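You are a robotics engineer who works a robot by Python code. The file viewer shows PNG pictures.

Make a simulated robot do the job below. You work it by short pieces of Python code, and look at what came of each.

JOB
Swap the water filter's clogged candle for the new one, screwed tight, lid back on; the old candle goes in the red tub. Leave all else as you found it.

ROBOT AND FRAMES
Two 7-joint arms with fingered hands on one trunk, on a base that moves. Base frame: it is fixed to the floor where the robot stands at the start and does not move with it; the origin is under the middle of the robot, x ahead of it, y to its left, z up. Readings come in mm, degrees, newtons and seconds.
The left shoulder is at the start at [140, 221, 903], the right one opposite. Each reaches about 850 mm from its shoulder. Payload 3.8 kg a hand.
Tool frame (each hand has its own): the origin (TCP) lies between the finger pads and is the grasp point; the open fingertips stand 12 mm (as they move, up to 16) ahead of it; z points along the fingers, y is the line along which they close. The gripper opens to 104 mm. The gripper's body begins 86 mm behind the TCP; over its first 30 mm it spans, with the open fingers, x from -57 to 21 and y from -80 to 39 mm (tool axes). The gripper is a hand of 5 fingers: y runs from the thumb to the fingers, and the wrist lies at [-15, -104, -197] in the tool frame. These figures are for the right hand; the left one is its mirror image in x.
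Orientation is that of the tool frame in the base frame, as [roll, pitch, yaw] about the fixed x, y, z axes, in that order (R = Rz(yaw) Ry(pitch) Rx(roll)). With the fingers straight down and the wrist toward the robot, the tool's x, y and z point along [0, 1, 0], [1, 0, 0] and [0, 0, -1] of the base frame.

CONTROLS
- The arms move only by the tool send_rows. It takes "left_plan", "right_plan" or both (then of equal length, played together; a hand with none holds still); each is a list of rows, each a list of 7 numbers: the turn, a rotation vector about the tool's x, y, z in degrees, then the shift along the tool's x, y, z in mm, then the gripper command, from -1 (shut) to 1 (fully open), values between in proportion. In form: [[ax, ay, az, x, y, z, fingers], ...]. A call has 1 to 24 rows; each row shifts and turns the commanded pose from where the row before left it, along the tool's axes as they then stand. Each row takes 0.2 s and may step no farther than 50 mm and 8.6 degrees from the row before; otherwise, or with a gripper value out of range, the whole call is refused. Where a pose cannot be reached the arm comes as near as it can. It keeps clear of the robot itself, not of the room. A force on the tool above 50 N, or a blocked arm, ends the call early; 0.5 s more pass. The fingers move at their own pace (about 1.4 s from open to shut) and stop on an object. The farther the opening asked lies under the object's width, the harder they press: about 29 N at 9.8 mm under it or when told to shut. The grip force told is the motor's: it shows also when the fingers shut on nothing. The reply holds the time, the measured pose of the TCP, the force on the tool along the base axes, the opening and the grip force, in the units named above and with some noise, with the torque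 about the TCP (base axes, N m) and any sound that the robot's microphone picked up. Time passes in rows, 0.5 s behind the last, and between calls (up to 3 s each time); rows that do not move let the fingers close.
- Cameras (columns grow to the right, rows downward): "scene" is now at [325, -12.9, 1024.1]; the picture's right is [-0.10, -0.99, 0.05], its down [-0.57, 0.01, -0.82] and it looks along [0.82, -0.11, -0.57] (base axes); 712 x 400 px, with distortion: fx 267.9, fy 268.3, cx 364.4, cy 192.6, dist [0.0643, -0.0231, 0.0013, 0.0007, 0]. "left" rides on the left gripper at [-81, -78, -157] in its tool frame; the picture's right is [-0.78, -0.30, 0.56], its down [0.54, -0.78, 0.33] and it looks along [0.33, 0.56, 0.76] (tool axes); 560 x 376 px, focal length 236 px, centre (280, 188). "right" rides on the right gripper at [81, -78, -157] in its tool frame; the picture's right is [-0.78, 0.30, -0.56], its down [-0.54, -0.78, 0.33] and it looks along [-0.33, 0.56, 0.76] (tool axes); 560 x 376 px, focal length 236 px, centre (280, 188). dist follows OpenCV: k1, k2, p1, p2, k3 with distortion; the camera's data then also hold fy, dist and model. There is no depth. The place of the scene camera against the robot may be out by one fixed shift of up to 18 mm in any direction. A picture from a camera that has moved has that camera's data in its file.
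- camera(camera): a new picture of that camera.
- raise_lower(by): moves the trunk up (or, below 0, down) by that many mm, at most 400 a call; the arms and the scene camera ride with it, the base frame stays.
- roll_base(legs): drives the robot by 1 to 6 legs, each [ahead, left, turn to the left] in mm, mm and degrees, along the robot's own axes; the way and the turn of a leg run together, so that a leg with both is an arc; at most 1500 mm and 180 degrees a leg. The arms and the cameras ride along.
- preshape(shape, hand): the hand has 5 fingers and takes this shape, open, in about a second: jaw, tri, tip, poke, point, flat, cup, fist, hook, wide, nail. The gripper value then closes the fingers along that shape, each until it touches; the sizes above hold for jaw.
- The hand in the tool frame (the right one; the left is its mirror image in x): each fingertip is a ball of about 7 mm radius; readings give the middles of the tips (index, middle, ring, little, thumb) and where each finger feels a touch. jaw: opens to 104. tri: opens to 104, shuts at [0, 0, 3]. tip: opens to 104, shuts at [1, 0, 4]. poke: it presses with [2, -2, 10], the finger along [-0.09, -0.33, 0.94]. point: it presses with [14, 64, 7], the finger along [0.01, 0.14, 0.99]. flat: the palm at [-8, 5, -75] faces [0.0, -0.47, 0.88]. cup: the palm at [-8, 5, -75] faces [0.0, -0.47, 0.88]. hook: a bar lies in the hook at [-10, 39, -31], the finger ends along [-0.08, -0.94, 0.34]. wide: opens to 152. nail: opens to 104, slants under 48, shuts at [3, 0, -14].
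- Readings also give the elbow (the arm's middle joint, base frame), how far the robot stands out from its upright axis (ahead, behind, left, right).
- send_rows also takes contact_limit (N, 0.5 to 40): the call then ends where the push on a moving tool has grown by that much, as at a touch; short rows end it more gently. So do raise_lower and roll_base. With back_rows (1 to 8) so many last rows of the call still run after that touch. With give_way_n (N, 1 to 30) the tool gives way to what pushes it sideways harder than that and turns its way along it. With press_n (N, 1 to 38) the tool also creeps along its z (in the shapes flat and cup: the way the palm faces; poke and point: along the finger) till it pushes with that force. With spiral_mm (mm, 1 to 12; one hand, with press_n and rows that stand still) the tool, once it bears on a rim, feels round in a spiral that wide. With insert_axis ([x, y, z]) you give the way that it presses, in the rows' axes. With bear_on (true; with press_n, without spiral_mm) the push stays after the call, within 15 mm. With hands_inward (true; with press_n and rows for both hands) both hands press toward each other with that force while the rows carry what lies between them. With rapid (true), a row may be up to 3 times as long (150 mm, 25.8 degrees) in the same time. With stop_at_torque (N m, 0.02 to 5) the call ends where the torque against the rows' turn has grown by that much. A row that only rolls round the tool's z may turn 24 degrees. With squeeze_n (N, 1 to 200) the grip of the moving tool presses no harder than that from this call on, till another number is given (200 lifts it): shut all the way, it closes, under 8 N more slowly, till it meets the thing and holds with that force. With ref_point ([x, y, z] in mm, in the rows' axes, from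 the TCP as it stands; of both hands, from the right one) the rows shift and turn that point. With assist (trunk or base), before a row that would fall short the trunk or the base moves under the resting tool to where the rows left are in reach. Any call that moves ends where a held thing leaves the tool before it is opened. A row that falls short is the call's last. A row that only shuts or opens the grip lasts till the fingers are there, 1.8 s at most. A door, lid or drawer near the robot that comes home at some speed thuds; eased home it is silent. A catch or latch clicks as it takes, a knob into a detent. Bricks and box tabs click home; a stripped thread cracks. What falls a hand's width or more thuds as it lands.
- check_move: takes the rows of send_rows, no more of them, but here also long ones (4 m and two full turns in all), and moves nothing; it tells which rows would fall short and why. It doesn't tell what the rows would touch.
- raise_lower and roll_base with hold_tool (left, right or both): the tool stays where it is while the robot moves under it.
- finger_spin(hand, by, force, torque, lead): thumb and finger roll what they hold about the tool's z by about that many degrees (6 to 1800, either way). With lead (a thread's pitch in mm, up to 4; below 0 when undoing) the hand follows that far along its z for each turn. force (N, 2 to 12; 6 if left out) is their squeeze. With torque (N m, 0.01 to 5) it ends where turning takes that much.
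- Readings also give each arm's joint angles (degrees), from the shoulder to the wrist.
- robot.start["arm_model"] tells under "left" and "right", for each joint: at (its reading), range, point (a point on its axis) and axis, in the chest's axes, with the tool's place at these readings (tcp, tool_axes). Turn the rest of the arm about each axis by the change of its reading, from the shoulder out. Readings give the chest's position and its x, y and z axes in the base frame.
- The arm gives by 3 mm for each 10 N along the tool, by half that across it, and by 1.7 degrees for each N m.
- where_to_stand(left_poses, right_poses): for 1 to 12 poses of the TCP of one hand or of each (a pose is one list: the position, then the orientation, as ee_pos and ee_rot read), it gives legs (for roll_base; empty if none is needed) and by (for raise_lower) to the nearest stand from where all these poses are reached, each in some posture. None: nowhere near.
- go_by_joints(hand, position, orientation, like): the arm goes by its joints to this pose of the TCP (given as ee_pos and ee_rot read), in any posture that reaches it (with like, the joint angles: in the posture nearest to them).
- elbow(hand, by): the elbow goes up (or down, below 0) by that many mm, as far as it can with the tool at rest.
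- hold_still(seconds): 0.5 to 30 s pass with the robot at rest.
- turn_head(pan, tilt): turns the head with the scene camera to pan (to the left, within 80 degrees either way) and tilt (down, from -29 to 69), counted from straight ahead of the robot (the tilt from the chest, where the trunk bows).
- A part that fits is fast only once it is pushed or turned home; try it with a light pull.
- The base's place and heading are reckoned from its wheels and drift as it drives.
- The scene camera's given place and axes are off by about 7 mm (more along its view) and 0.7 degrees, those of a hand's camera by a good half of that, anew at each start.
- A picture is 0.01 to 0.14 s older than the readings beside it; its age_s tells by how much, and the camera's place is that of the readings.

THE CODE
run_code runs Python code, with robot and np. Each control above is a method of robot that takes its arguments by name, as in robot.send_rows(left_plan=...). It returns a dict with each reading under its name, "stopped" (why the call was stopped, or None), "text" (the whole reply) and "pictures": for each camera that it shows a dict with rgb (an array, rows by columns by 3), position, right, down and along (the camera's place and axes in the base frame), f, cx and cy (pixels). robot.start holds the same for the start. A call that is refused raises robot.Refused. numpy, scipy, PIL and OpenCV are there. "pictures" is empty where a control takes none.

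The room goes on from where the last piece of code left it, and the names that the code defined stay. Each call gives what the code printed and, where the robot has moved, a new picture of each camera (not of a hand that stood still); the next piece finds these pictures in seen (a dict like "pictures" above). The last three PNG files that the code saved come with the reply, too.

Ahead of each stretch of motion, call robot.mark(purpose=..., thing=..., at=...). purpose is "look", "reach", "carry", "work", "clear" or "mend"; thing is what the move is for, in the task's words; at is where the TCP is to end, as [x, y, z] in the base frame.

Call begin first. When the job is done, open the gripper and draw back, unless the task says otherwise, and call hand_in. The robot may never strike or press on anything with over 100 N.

Request:
begin()

```text
The code runs in /workdir/runs/start0.
time: 0.0
left_ee_pos: [537.7, 122.3, 1045.4]
left_ee_rot: [-179.9, 0.0, 90.1]
left_contact_force: [0.7, 0.4, -0.5]
left_wrist_torque: [-0.01, 0.01, -0.02]
left_finger_gap: 103.7
left_gripper_force: 0.1
left_shape: jaw
left_fingertips: [[-6.0, 58.0, 3.0], [10.8, 58.8, 3.6], [28.6, 60.1, 0.6], [42.2, 56.4, -18.0], [-0.4, -59.0, 1.7]]
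left_joint angles: [141.8, 35.5, -58.1, 96.8, 81.8, -115.2, 56.6]
left_elbow: [363.6, 370.6, 1022.8]
right_ee_pos: [462.4, -351.9, 1030.9]
right_ee_rot: [179.9, -0.1, 89.9]
right_contact_force: [0.3, 0.5, 0.7]
right_wrist_torque: [0.02, -0.04, 0.04]
right_finger_gap: 103.5
right_gripper_force: 0.1
right_shape: jaw
right_fingertips: [[5.8, 57.9, 3.6], [-11.2, 59.6, 4.2], [-27.7, 59.1, -0.3], [-43.3, 57.3, -19.1], [0.4, -59.2, 1.5]]
right_joint angles: [50.8, 116.3, 21.1, 107.0, -64.0, 87.8, -155.5]
right_elbow: [111.5, -476.8, 1041.5]
trunk travel left (down, up): [-25.0, 431.0]
robot x, y, heading: [-2.4, 0.1, 0.1]
stands out: [614.0, 316.0, 449.0, 555.0]
chest position: [105.1, -0.9, 922.1]
chest axes: [[0.8861, 0.0, -0.4635], [0.0, 1.0, 0.0], [0.4635, 0.0, 0.8861]]
head pan, tilt: [-6.2, 7.2]
at 0 s; pictures: scene, right, left
```

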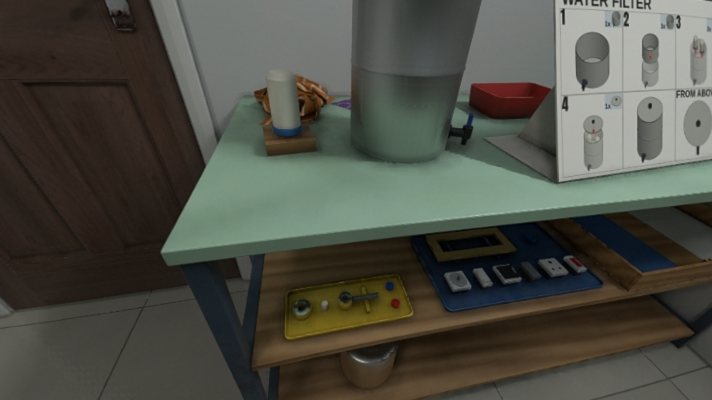

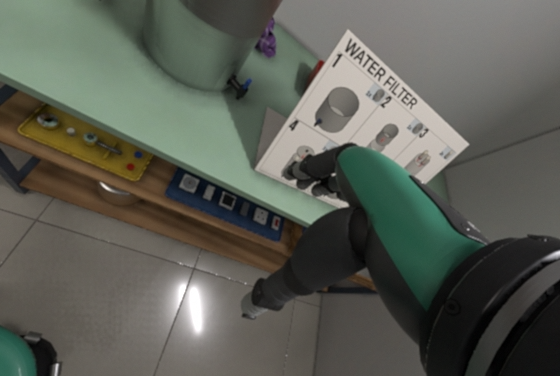

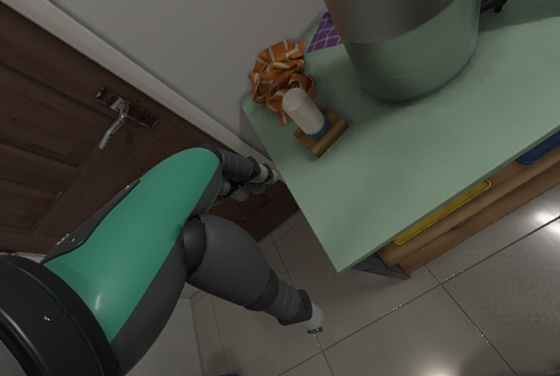

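```python
import numpy as np, cv2, json
from PIL import Image
print(robot.start.keys())
for k,p in robot.start['pictures'].items():
    print(k,{a:(b if a!='rgb' else b.shape) for a,b in p.items()})
print(json.dumps(robot.start['arm_model'],default=lambda x: np.asarray(x).tolist()))
def save(p,name,scale=2,crop=None):
    im=p['rgb'] if isinstance(p,dict) else p
    if crop: im=im[crop[1]:crop[3],crop[0]:crop[2]]
    Image.fromarray(np.asarray(im).astype(np.uint8)).resize((int(im.shape[1]*scale),int(im.shape[0]*scale)),Image.LANCZOS).save(name)
P=robot.start['pictures']
save(P['scene'],'s.png',2)
save(P['scene'],'s2.png',5,(540,0,712,200))
save(P['right'],'r.png',4,(240,20,480,240))
print([m for m in dir(robot) if not m.startswith('_')])
```

```text
dict_keys(['stopped', 'text', 'time', 'left_ee_pos', 'left_ee_rot', 'left_contact_force', 'left_wrist_torque', 'left_finger_gap', 'left_gripper_force', 'left_shape', 'left_fingertips', 'left_joint angles', 'left_elbow', 'right_ee_pos', 'right_ee_rot', 'right_contact_force', 'right_wrist_torque', 'right_finger_gap', 'right_gripper_force', 'right_shape', 'right_fingertips', 'right_joint angles', 'right_elbow', 'trunk travel left (down, up)', 'robot x, y, heading', 'stands out', 'chest position', 'chest axes', 'head pan, tilt', 'pictures', 'arm_model'])
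scene {'position': array([ 325. ,  -12.9, 1024.1]), 'right': array([-0.096 , -0.9941,  0.0502]), 'down': array([-0.5708,  0.0137, -0.821 ]), 'along': array([ 0.8155, -0.1074, -0.5687]), 'f': 267.9, 'cx': 364.4, 'cy': 192.6, 'fy': 268.3, 'dist': array([ 0.0643, -0.0231,  0.0013,  0.0007,  0.    ]), 'model': 'radial', 'age_s': 0.038, 'rgb': (400, 712, 3)}
right {'position': array([ 383. , -269.4, 1186.2]), 'right': array([ 0.2984, -0.7761,  0.5556]), 'down': array([-0.7761, -0.5361, -0.332 ]), 'along': array([ 0.5555, -0.3322, -0.7623]), 'f': 236.4, 'cx': 280.0, 'cy': 188.0, 'age_s': 0.025, 'rgb': (376, 560, 3)}
left {'position': array([ 460.7,   41.9, 1202.4]), 'right': array([-0.2941, -0.7774, -0.556 ]), 'down': array([-0.7783,  0.5325, -0.3328]), 'along': array([ 0.5547,  0.3349, -0.7616]), 'f': 236.4, 'cx': 280.0, 'cy': 188.0, 'age_s': 0.017, 'rgb': (376, 560, 3)}
{"left": {"at": [141.84, 35.55, -58.13, 96.84, 81.78, -115.17, 56.59], "range": [[-66.0, 170.0], [-23.0, 147.0], [-147.0, 147.0], [2.0, 144.0], [-164.0, 164.0], [-115.0, 115.0], [-172.0, 172.0]], "point": [[39.6, 152.1, 0.1], [39.6, 221.1, 0.1], [83.6, 272.1, 56.2], [183.1, 370.5, 208.1], [179.6, 305.9, 295.9], [141.9, 137.4, 437.1], [191.5, 137.4, 413.5]], "axis": [[0.0, -1.0, 0.0], [-0.7865, 0.0, 0.6176], [-0.5025, -0.5814, -0.6399], [0.8575, -0.4296, -0.283], [0.1694, 0.7553, -0.6331], [-0.3582, -0.5513, -0.7535], [-0.903, -0.0004, 0.4295]], "slides": [false, false, false, false, false, false, false], "tcp": [325.7, 122.5, 310.5], "tool_axes": [[-0.0007, 1.0, -0.0006], [0.8865, 0.0009, 0.4627], [0.4627, -0.0002, -0.8865]]}, "right": {"at": [50.76, 116.26, 21.15, 107.03, -64.02, 87.8, -155.48], "range": [[-66.0, 170.0], [-23.0, 147.0], [-147.0, 147.0], [2.0, 144.0], [-164.0, 164.0], [-115.0, 115.0], [-172.0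, 172.0]], "point": [[39.6, -152.0, 0.1], [39.6, -221.1, 0.1], [9.5, -299.6, 24.6], [-50.5, -478.2, 109.3], [-12.7, -458.6, 209.6], [82.0, -366.0, 389.1], [131.7, -366.0, 365.5]], "axis": [[0.0, -1.0, 0.0], [-0.6323, 0.0, -0.7747], [-0.3428, -0.8968, 0.2798], [-0.8761, 0.4126, 0.2493], [0.4246, 0.4153, 0.8045], [-0.1784, 0.9095, -0.3754], [0.9033, 0.0001, -0.429]], "slides": [false, false, false, false, false, false, false], "tcp": [265.9, -351.0, 262.6], "tool_axes": [[-0.0004, 1.0, -0.0005], [0.8862, 0.0006, 0.4633], [0.4633, -0.0003, -0.8862]]}}
['Refused', 'start']
at 0 s; pictures: s.png, s2.png, r.png
```

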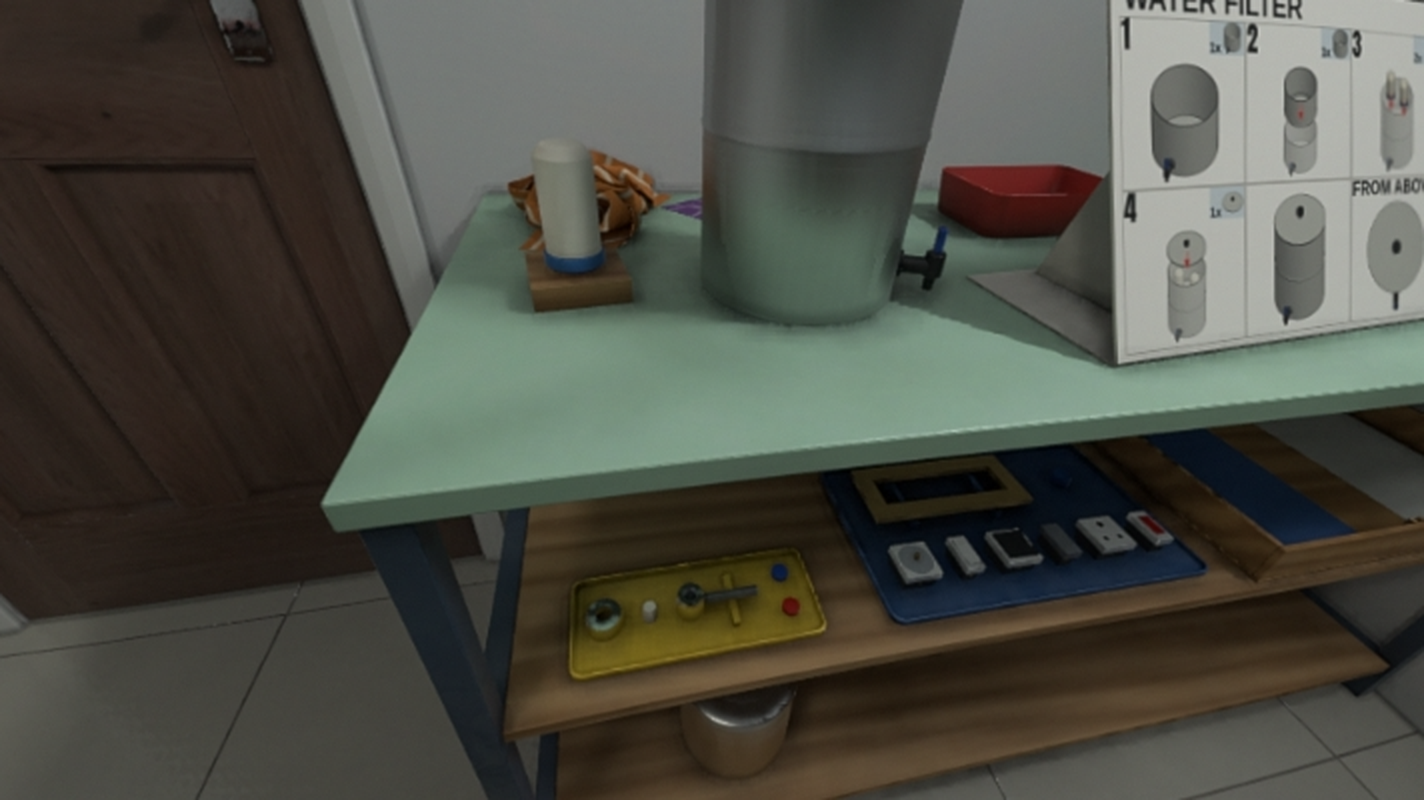

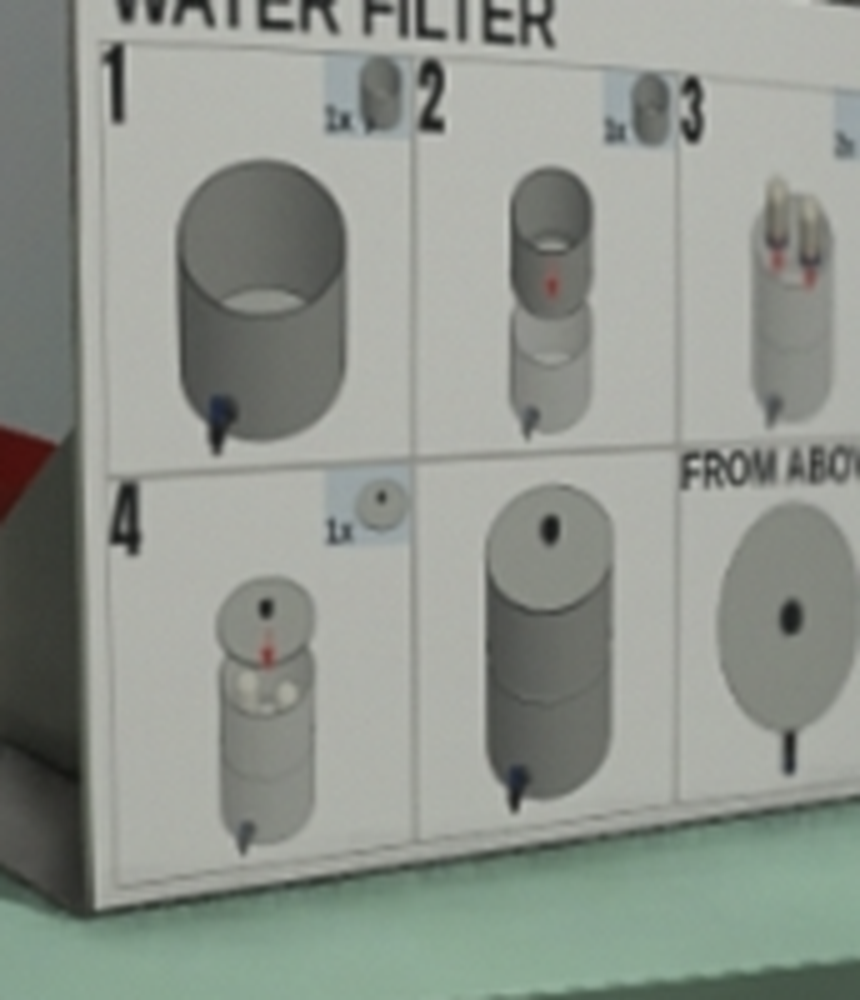

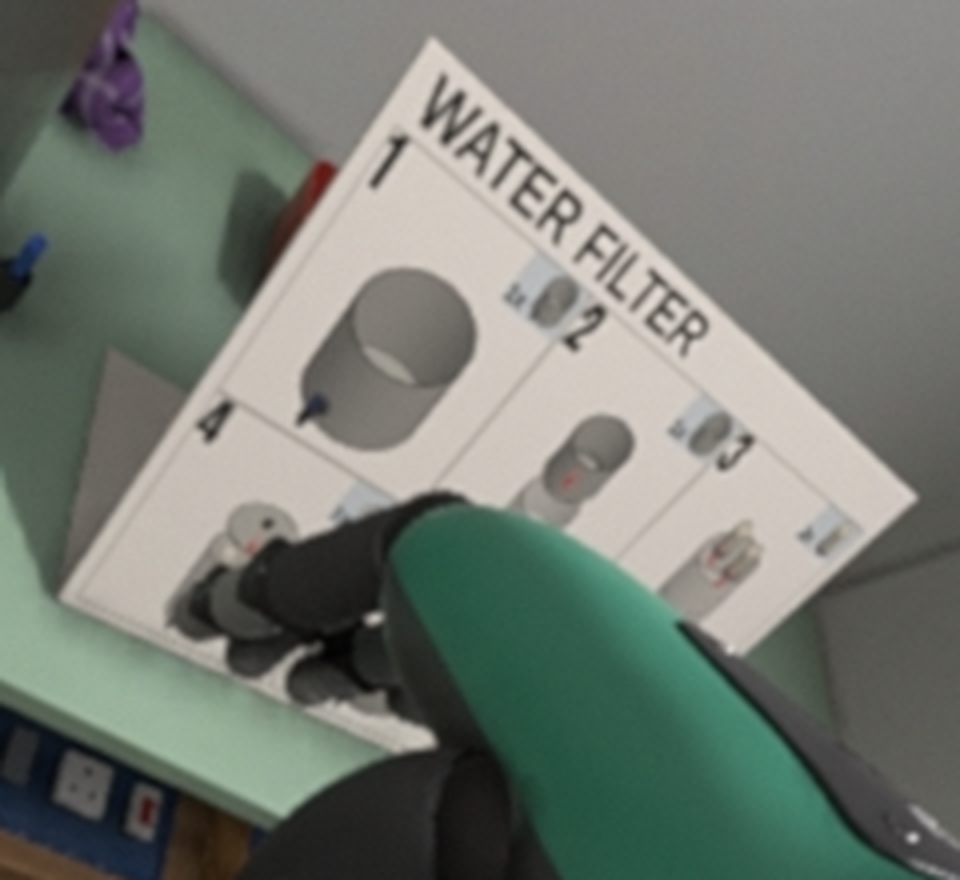

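```python
from scipy.spatial.transform import Rotation as Rot
def ray(p,u,v):
    f=p['f']; fy=p.get('fy',f)
    if 'dist' in p:
        K=np.array([[f,0,p['cx']],[0,fy,p['cy']],[0,0,1.]])
        x,y=cv2.undistortPointsIter(np.array([[[u,v]]],float),K,np.array(p['dist'],float),None,None,(3,100,1e-10))[0,0]
    else: x,y=(u-p['cx'])/f,(v-p['cy'])/fy
    d=np.array(p['right'])*x+np.array(p['down'])*y+np.array(p['along'])
    return np.array(p['position'],float),d/np.linalg.norm(d)
def proj(p,X):
    X=np.atleast_2d(X)-np.array(p['position'])
    c=np.stack([X@p['right'],X@p['down'],X@p['along']],1)
    f=p['f']; fy=p.get('fy',f)
    x,y=c[:,0]/c[:,2],c[:,1]/c[:,2]
    if 'dist' in p:
        k1,k2,p1,p2,k3=p['dist']; r2=x*x+y*y; r=1+k1*r2+k2*r2*r2+k3*r2**3
        x,y=x*r+2*p1*x*y+p2*(r2+2*x*x), y*r+p1*(r2+2*y*y)+2*p2*x*y
    return np.stack([x*f+p['cx'],y*fy+p['cy']],1)
def tri(*obs):
    A=np.zeros((3,3));b=np.zeros(3);R=[]
    for p,u,v in obs:
        o,d=ray(p,u,v);M=np.eye(3)-np.outer(d,d);A+=M;b+=M@o;R.append((o,M))
    X=np.linalg.solve(A,b)
    return X.round(1),[round(float(np.linalg.norm(M@(X-o))),1) for o,M in R]
def onz(p,u,v,z):
    o,d=ray(p,u,v);return (o+d*(z-o[2])/d[2]).round(1)
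S,L,Rr=P['scene'],P['left'],P['right']
print('corner',tri((S,163,252),(L,338,272)))
print('card bl',tri((S,558,182),(Rr,255.5,170)))
print('card foot back',tri((S,484,138.5),(Rr,267,107)))
print('tap top',tri((S,471,114.5),(Rr,249.5,80)))
print('candle top',tri((S,280,73),(L,293,97)))
print('block',tri((S,267,155.5),(L,319,157)))
save(L,'l.png',4,(220,0,520,180))
save(S,'s2.png',5,(230,40,500,180))
save(Rr,'r.png',4,(100,0,340,180))
```

```text
corner (array([544.6, 171. , 798. ]), [3.9, 3.9])
card bl (array([ 666.4, -371.4,  801.3]), [0.6, 0.6])
card foot back (array([ 837.2, -329.2,  802.9]), [0.1, 0.1])
tap top (array([ 791.8, -262.6,  867.8]), [1.5, 1.5])
candle top (array([812.4,  76.2, 924.4]), [2.3, 2.3])
block (array([764.3, 107.6, 799.3]), [2.5, 2.5])
at 0 s; pictures: l.png, s2.png, r.png
```

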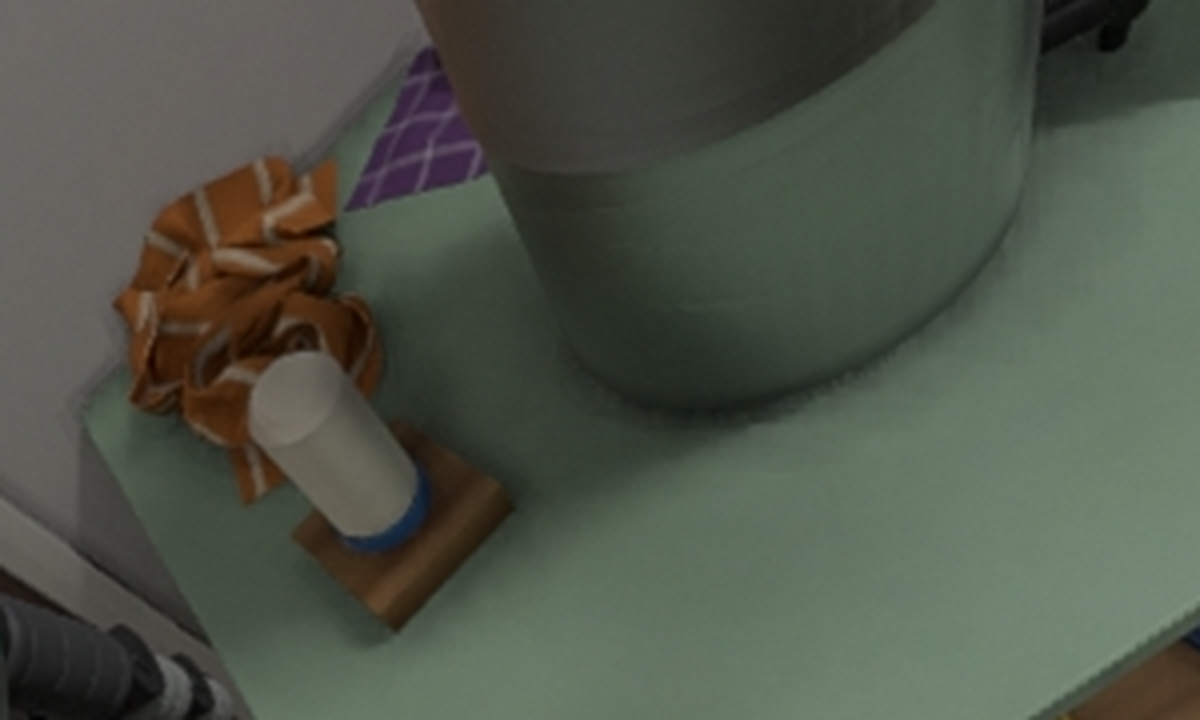

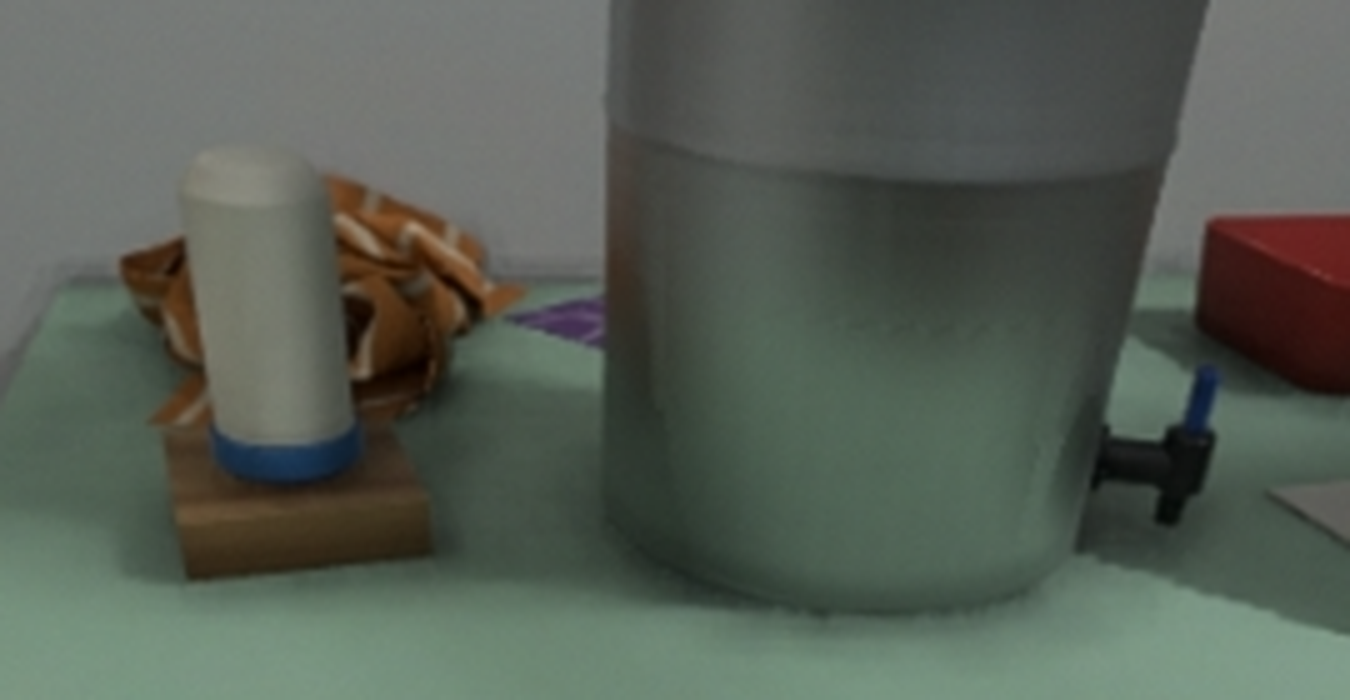

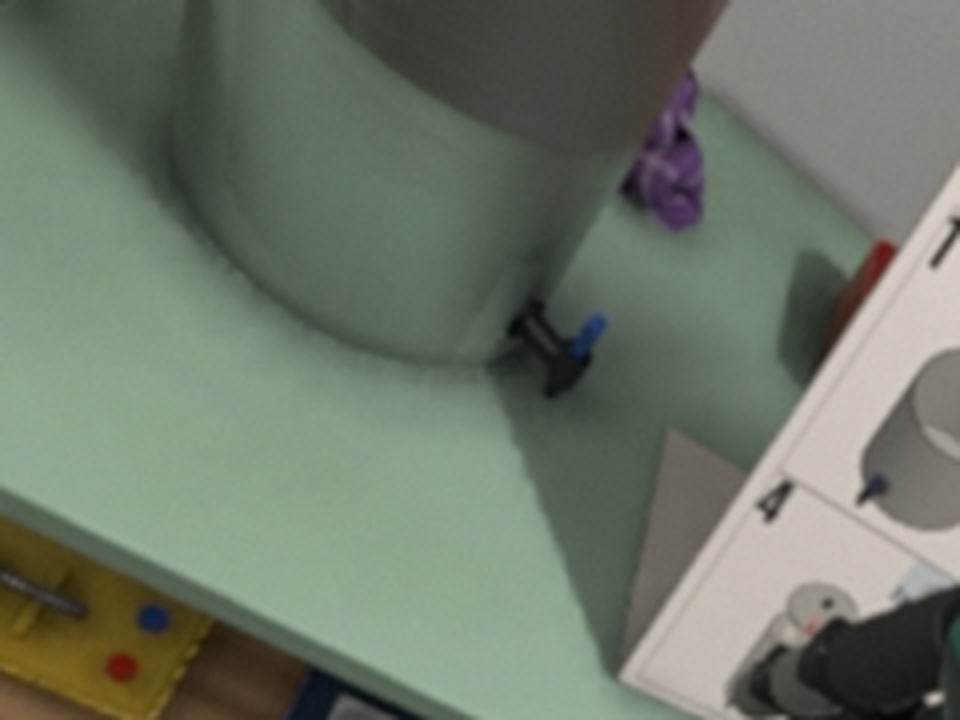

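```python
robot.mark(purpose="reach",thing="water filter lid",at=[538,122,1400])
r=robot.raise_lower(by=380)
print(r['text'])
r=robot.turn_head(pan=-10,tilt=30)
print(r['text'])
```

```text
time: 5.3
left_ee_pos: [537.5, 121.8, 1424.4]
left_ee_rot: [180.0, 0.0, 90.0]
left_contact_force: [-0.7, 0.2, -0.1]
left_wrist_torque: [-0.04, -0.02, 0.02]
left_finger_gap: 103.7
left_gripper_force: 0.1
left_shape: jaw
left_fingertips: [[-6.0, 58.0, 3.0], [10.8, 58.8, 3.6], [28.6, 60.1, 0.6], [42.2, 56.4, -18.0], [-0.4, -59.0, 1.7]]
left_joint angles: [98.4, 23.7, -48.7, 79.1, 56.5, -109.7, 39.5]
left_elbow: [286.0, 316.6, 1390.0]
right_ee_pos: [462.8, -351.1, 1410.2]
right_ee_rot: [-179.8, 0.0, 90.0]
right_contact_force: [-0.4, 0.8, -0.3]
right_wrist_torque: [0.03, 0.02, 0.03]
right_finger_gap: 103.5
right_gripper_force: 0.1
right_shape: jaw
right_fingertips: [[5.8, 57.9, 3.6], [-11.2, 59.6, 4.2], [-27.7, 59.1, -0.3], [-43.3, 57.3, -19.1], [0.4, -59.2, 1.5]]
right_joint angles: [-3.5, 127.1, 24.8, 94.6, -62.5, 68.0, -160.1]
right_elbow: [52.0, -444.9, 1517.6]
trunk travel left (down, up): [-405.0, 51.0]
robot x, y, heading: [-2.4, 0.1, 0.1]
stands out: [614.0, 316.0, 398.0, 523.0]
chest position: [-25.1, 0.8, 1333.6]
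chest axes: [[1.0, 0.0, -0.0091], [0.0, 1.0, 0.0001], [0.0091, -0.0001, 1.0]]
head pan, tilt: [-6.2, 7.2]
time: 6.5
left_ee_pos: [537.6, 121.7, 1424.2]
left_ee_rot: [179.9, 0.0, 90.0]
left_contact_force: [0.0, 0.9, 0.4]
left_wrist_torque: [-0.01, 0.01, 0.02]
left_finger_gap: 103.7
left_gripper_force: 0.0
left_shape: jaw
left_fingertips: [[-6.0, 58.0, 3.0], [10.8, 58.8, 3.6], [28.6, 60.1, 0.6], [42.2, 56.4, -18.0], [-0.4, -59.0, 1.7]]
left_joint angles: [98.5, 23.6, -48.8, 78.9, 56.5, -109.6, 39.4]
left_elbow: [286.0, 316.6, 1390.0]
right_ee_pos: [462.1, -350.4, 1410.3]
right_ee_rot: [-179.9, 0.0, 90.0]
right_contact_force: [-0.4, 0.1, 0.0]
right_wrist_torque: [0.04, 0.0, 0.0]
right_finger_gap: 103.5
right_gripper_force: 0.0
right_shape: jaw
right_fingertips: [[5.8, 57.9, 3.6], [-11.2, 59.6, 4.2], [-27.7, 59.1, -0.3], [-43.3, 57.3, -19.1], [0.4, -59.2, 1.5]]
right_joint angles: [-3.5, 127.1, 24.8, 94.5, -62.5, 68.0, -160.1]
right_elbow: [52.0, -444.9, 1517.6]
trunk travel left (down, up): [-405.0, 51.0]
robot x, y, heading: [-2.4, 0.1, 0.1]
stands out: [614.0, 316.0, 398.0, 522.0]
chest position: [-25.6, 0.8, 1333.6]
chest axes: [[1.0, 0.0, -0.0087], [0.0, 1.0, 0.0001], [0.0087, -0.0001, 1.0]]
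head pan, tilt: [-10.0, 29.9]
at 7 s; pictures: scene, right, left
```

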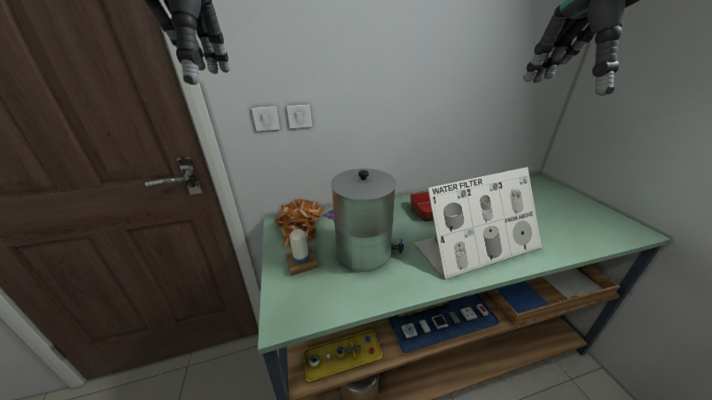

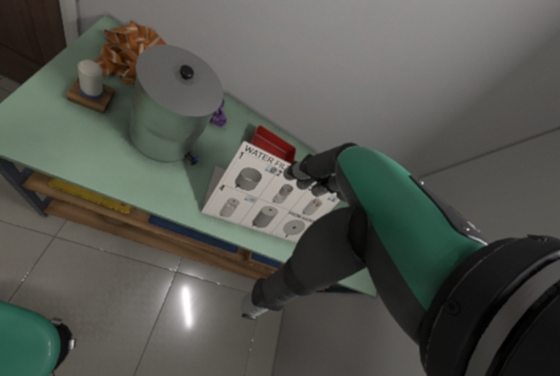

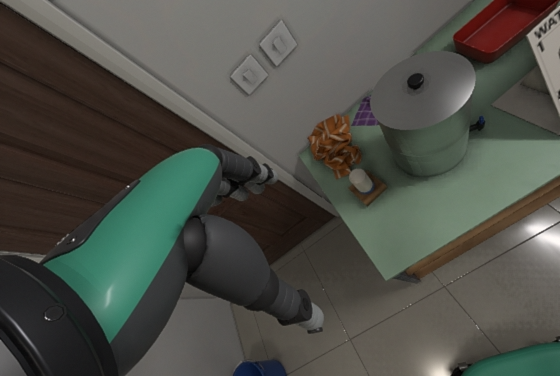

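```python
P1=dict(seen)
S1,L1,R1=P1['scene'],P1['left'],P1['right']
print({k:v for k,v in S1.items() if k!='rgb'})
save(S1,'s.png',6,(270,150,470,300))
save(L1,'l.png',5,(300,0,560,220))
save(R1,'r.png',5,(50,20,330,230))
```

```text
{'position': array([ 115.4,  -19.8, 1478.8]), 'right': array([-0.1743, -0.9847,  0.0015]), 'down': array([-0.4983,  0.0869, -0.8626]), 'along': array([ 0.8493, -0.1511, -0.5058]), 'f': 267.9, 'cx': 364.4, 'cy': 192.6, 'fy': 268.3, 'dist': array([ 0.0643, -0.0231,  0.0013,  0.0007,  0.    ]), 'model': 'radial', 'age_s': 0.038}
at 7 s; pictures: s.png, l.png, r.png
```

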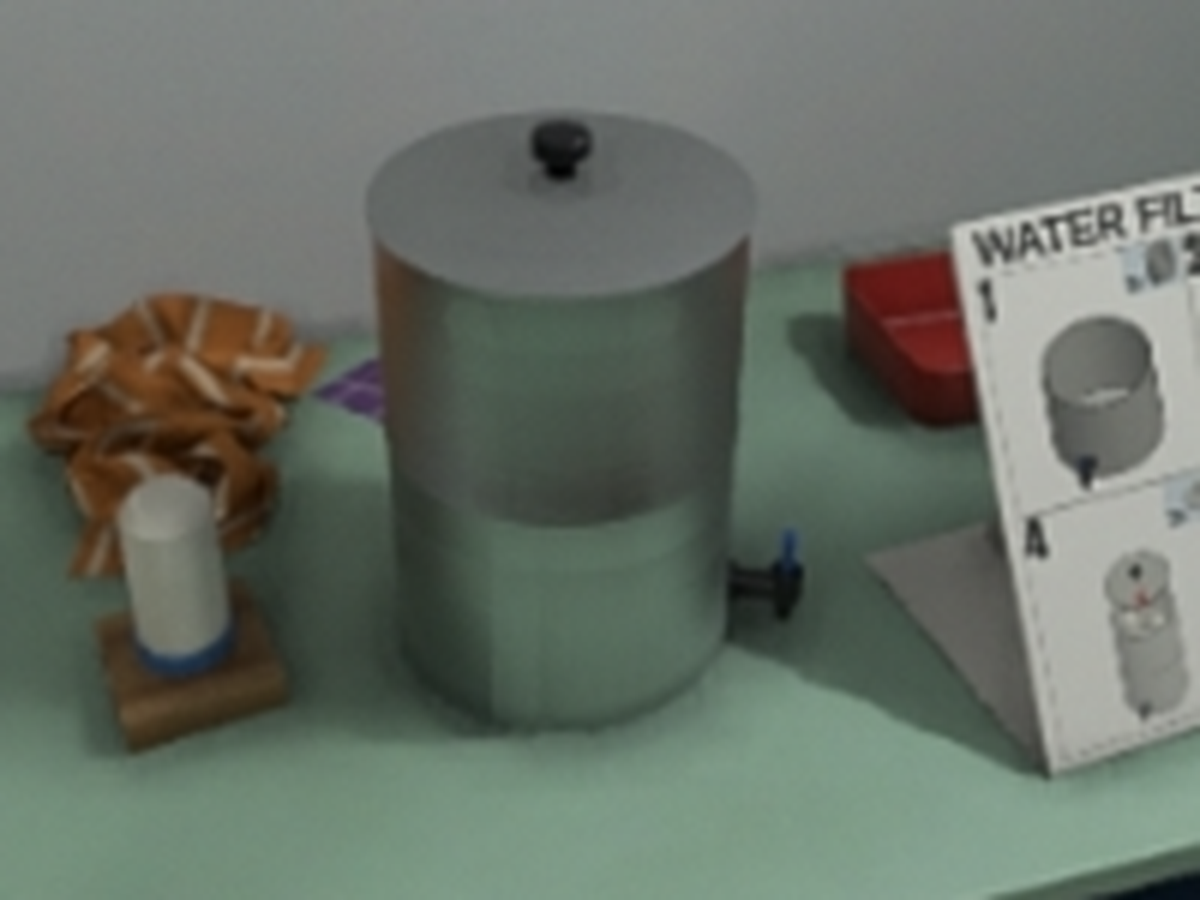

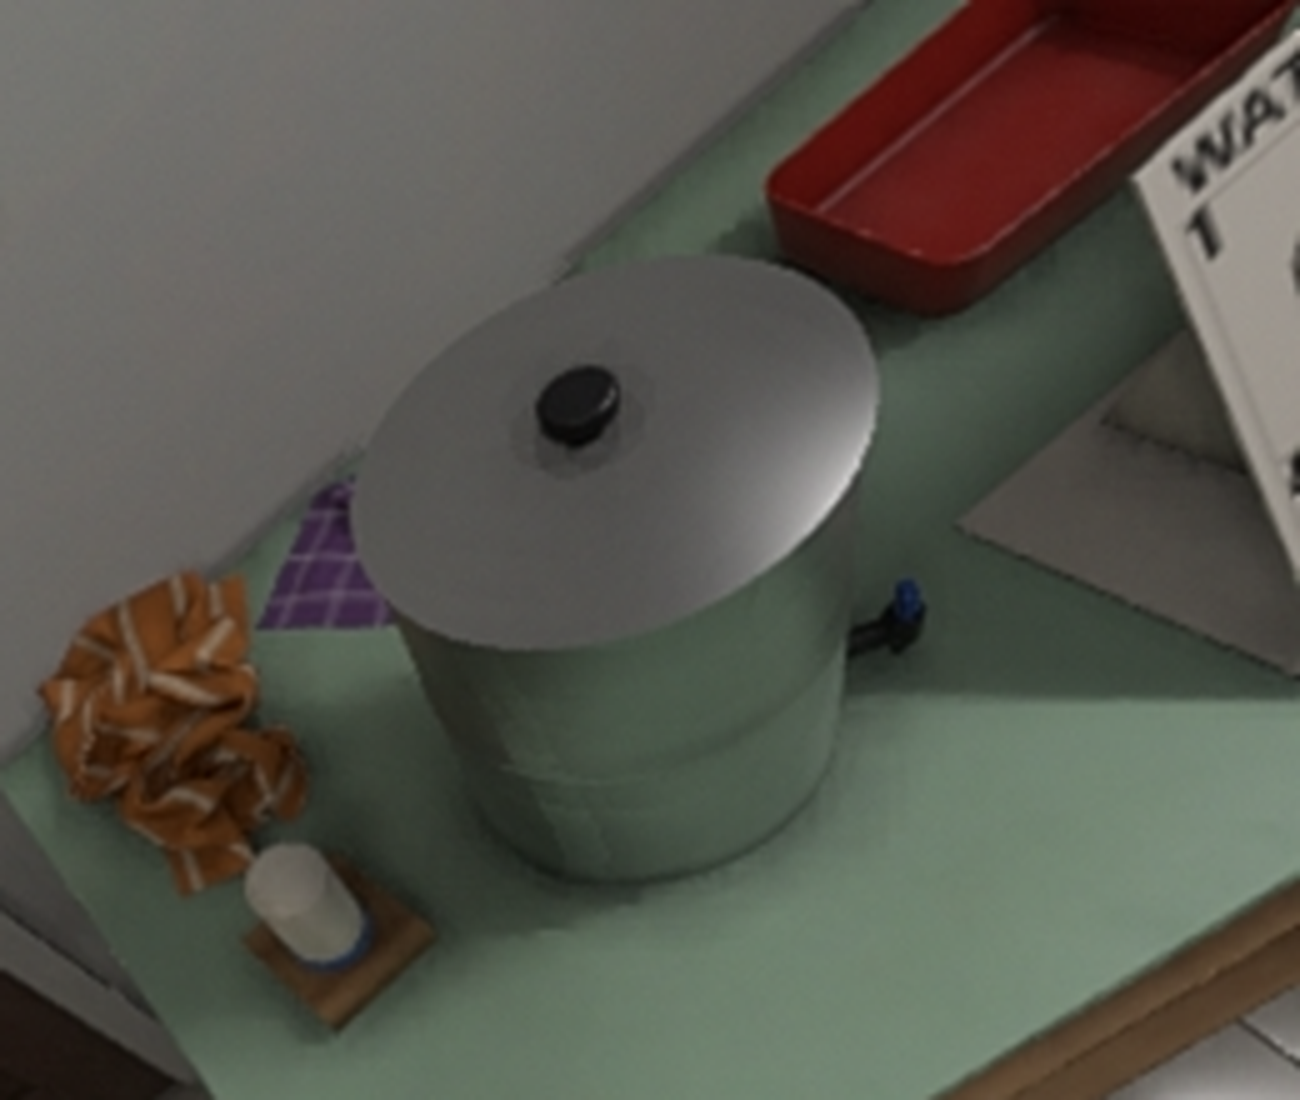

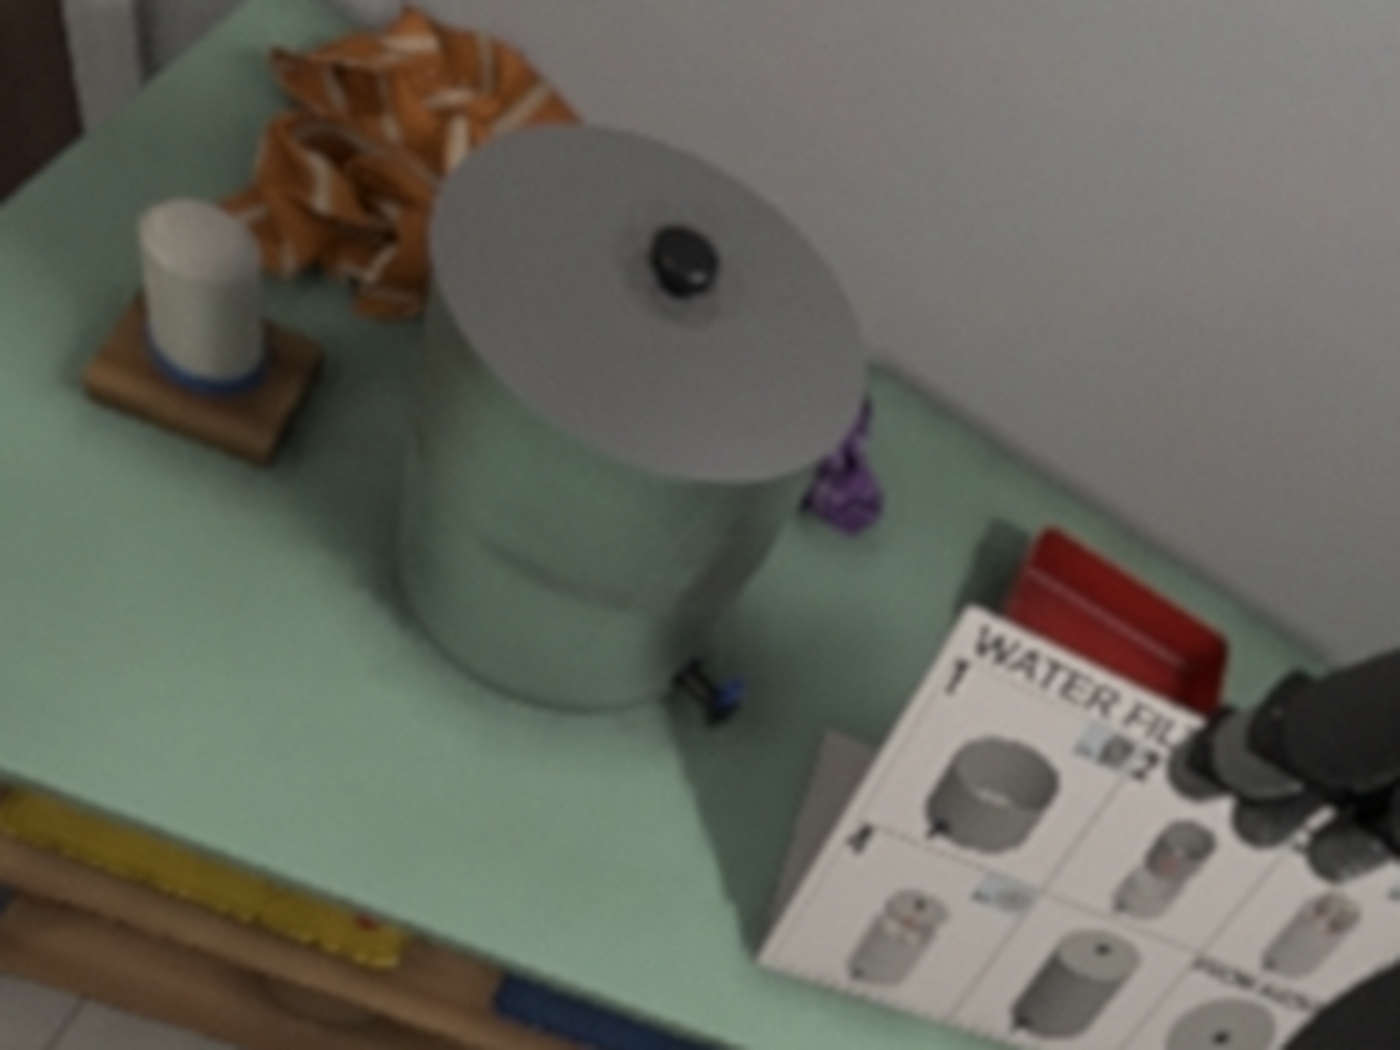

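```python
from scipy.optimize import least_squares
def cv(c,s): return lambda x,y:(x/s+c[0],y/s+c[1])
s_=cv((270,150),6); l_=cv((300,0),5); r_=cv((50,20),5)
print('knob top',tri((S1,*s_(562,137)),(L1,*l_(578,398)),(R1,*r_(686,255))))
print('knob top hands',tri((L1,*l_(578,398)),(R1,*r_(686,255))))
print('cand top',tri((S1,*s_(168,500)),(L1,*l_(285,875)),(R1,*r_(195,232))))
print('card tl',tri((S1,*s_(950,225)),(L1,*l_(1135,178)),(R1,*r_(968,603))))
print('card bl',tri((S1,*s_(1050,775)),(R1,*r_(760,962))))
print('card foot',tri((S1,*s_(866,557)),(L1,*l_(957,526)),(R1,*r_(828,733))))
print('tub far-left',tri((S1,*s_(845,265)),(L1,*l_(770,185)),(R1,*r_(1050,530))))
print('block',tri((S1,*s_(130,752)),(L1,*l_(335,1030))),tri((S1,*s_(288,700)),(L1,*l_(435,938)),(R1,*r_(268,465))))
def fitcirc(obs,x0,fix={}):
    def res(x):
        x=x.copy()
        for k,v in fix.items(): x[k]=v
        out=[]
        t=np.linspace(0,2*np.pi,1441)
        C=np.stack([x[0]+x[3]*np.cos(t),x[1]+x[3]*np.sin(t),x[2]+0*t],1)
        for p,pts in obs:
            for u,v in pts:
                o,d=ray(p,u,v); X=o+d*(x[2]-o[2])/d[2]
                e=np.hypot(*(X[:2]-x[:2]))-x[3]
                out.append(e)
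        return np.array(out)
    s=least_squares(res,np.array(x0,float))
    x=s.x.copy()
    for k,v in fix.items(): x[k]=v
    return x.round(1),s.fun.round(1)
oS=(S1,[s_(*a) for a in [(365,205),(420,133),(560,110),(700,135),(758,205),(700,272),(560,298),(420,272)]])
oL=(L1,[l_(*a) for a in [(350,510),(400,395),(550,285),(700,255),(820,285),(880,390),(800,545),(660,628),(530,650),(400,608)]])
oR=(R1,[r_(*a) for a in [(432,225),(470,152),(575,124),(720,170),(830,270),(868,375),(820,458),(725,481),(580,440),(470,335)]])
print(fitcirc([oL,oR],[830,-130,1100,100]))
print(fitcirc([oS,oL,oR],[830,-130,1100,100]))
for z in (800,):
    print(fitcirc([(L1,[l_(*a) for a in [(490,835),(540,870),(620,882),(720,858),(800,795),(835,735)]])],[830,-130,800,100],{2:z}))
    print(fitcirc([(R1,[r_(*a) for a in [(402,580),(440,648),(510,693),(590,710),(660,700)]])],[830,-130,800,100],{2:z}))
for a in [(770,185),(950,265),(1295,0),(970,0)]: print(onz(L1,*l_(*a),860))
print('table',[onz(S1,*a,800) for a in [(258,348),(671,238),(541,172),(265,215)]])
print('card tr',tri((S1,527.5,167),(Rr,469,144)))
```

```text
knob top (array([ 830.7, -139.9, 1121.2]), [4.8, 3.9, 1.1])
knob top hands (array([ 834.6, -137.6, 1116.6]), [0.1, 0.1])
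cand top (array([811.9,  74.3, 937.6]), [4.9, 3.4, 1.6])
card tl (array([ 804. , -338.6, 1067.1]), [6.5, 3.9, 3.2])
card bl (array([ 668.3, -374.1,  808.4]), [4.9, 4.9])
card foot (array([ 844.7, -333.1,  808.9]), [6.0, 3.8, 3.0])
tub far-left (array([1080.4, -391.7,  874.9]), [7.1, 5.2, 2.6])
block (array([767.2, 107.3, 804.5]), [4.3, 4.3]) (array([786.9,  23.7, 809.3]), [5.6, 4.2, 2.9])
(array([ 835.1, -137.5, 1084.1,  100.5]), array([ 1.1, -0.3,  0.1, -0.6,  0.1,  0.7,  1.7,  1.8,  1.3, -0.3, -1.2,
       -0.3,  0.4,  0. , -0.3,  0.8, -0.8, -1.1, -0.2, -2.8]))
(array([ 829.9, -139. , 1090.3,   99.8]), array([-5.2,  1.7,  0.9,  6.4,  5.1,  4.3,  0.3, -1.5,  4. ,  1. , -1.5,
       -4.1, -4.2, -3.3, -0.3,  1.9,  3. ,  2.8, -1.6, -1.1, -0.7, -1.2,
       -1.4,  0. , -1.2, -1.2, -0.1, -2.9]))
(array([ 845.5, -137.1,  800. ,  102.6]), array([-1.3,  1.4,  0.7, -0.5, -1.7,  1.4]))
(array([ 848.1, -135.7,  800. ,  101.4]), array([-0.6,  1.1, -0.2, -0.9,  0.5]))
[1091.8 -394.7  860. ]
[ 962.  -406.3  860. ]
[ 979. -589.  860.]
[1117.  -531.6  860. ]
table [array([550.1, 171.2, 800. ]), array([  727.1, -1302.3,   800. ]), array([ 1311.5, -1241.8,   800. ]), array([1140.5,  237. ,  800. ])]
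card tr (array([ 963.7, -807.9, 1026.9]), [8.0, 8.0])
at 7 s; pictures: none, as the robot has not moved
```

```python
save(R1,'r.png',6,(0,280,140,376))
save(L1,'l.png',6,(420,300,560,376))
for z in (100,200,300):
    print(z,onz(R1,74,335,z),onz(R1,58,335,z),onz(Rr,60,365,z),onz(L1,452,372,z),onz(L1,500,352,z),onz(L1,555,342,z))
# shelves
print('mid shelf corner',tri((S,253,369),(S1,290,399)))
AM=robot.start['arm_model']
def fk_chest(h,q):
    m=AM[h]; R=np.eye(3); t=np.zeros(3); pts=[]
    for i in range(7):
        a=np.array(m['axis'][i],float); a/=np.linalg.norm(a); p=np.array(m['point'][i],float)
        pts.append(R@p+t)
        Ri=Rot.from_rotvec(a*np.radians(q[i]-m['at'][i])).as_matrix()
        t=R@(p-Ri@p)+t; R=R@Ri
    return R@np.array(m['tcp'])+t, R@np.array(m['tool_axes']).T, np.array(pts)
def fk(h,q,cp,cR):
    p,R,pts=fk_chest(h,q); return cR@p+cp, cR@R, pts@cR.T+cp
def chest(r): return np.array(r['chest position'],float),np.array(r['chest axes'],float).T
for h in ('left','right'):
    p,R,pts=fk(h,r[h+'_joint angles'],*chest(r)); print(p.round(1),Rot.from_matrix(R).as_euler('xyz',degrees=True).round(1),pts.round(0))
print(robot.where_to_stand(left_poses=[[833,-138,1108,180,0,90],[660,50,830,180,0,90],[812,75,920,180,0,90]])['text'])
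print(robot.where_to_stand(right_poses=[[833,-138,1030,180,0,90],[833,-138,1230,180,0,90],[1030,-480,930,180,0,90]])['text'])
print(robot.where_to_stand(right_poses=[[1030,-480,930,180,0,90]])['text'])
```

```text
100 [ 189.1 -257.8  100. ] [ 174.  -206.3  100. ] [ 167.4 -277.5  100. ] [189.  234.5 100. ] [210.2  24.6 100. ] [ 195.6 -159.3  100. ]
200 [ 202.2 -258.5  200. ] [ 188.2 -210.5  200. ] [ 187.2 -276.7  200. ] [207.3 221.4 200. ] [227.1  25.7 200. ] [ 213.5 -145.9  200. ]
300 [ 215.4 -259.2  300. ] [ 202.4 -214.7  300. ] [ 207.1 -276.   300. ] [225.6 208.3 300. ] [244.   26.8 300. ] [ 231.4 -132.4  300. ]
mid shelf corner (array([564.5, 133.6, 489.3]), [3.5, 3.5])
[ 538.8  122.5 1425.5] [ 1.799e+02 -1.000e-01  8.990e+01] [[  14.  153. 1333.]
 [  14.  222. 1333.]
 [  94.  257. 1345.]
 [ 285.  318. 1391.]
 [ 350.  271. 1465.]
 [ 434.  137. 1623.]
 [ 467.  137. 1579.]]
[ 463.6 -350.5 1410.9] [-179.8   -0.    90. ] [[  14. -151. 1333.]
 [  14. -220. 1333.]
 [  18. -290. 1386.]
 [  54. -446. 1517.]
 [ 154. -436. 1559.]
 [ 360. -365. 1609.]
 [ 393. -365. 1564.]]
legs: [[300.0, -150.0, 0.0]]
by: 0.0
legs: [[300.0, -150.0, 0.0], [0.0, 0.0, 30.0]]
by: -200.0
legs: [[300.0, -225.0, 0.0], [0.0, 0.0, 15.0]]
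by: -300.0
at 7 s; pictures: scene, r.png, l.png
```

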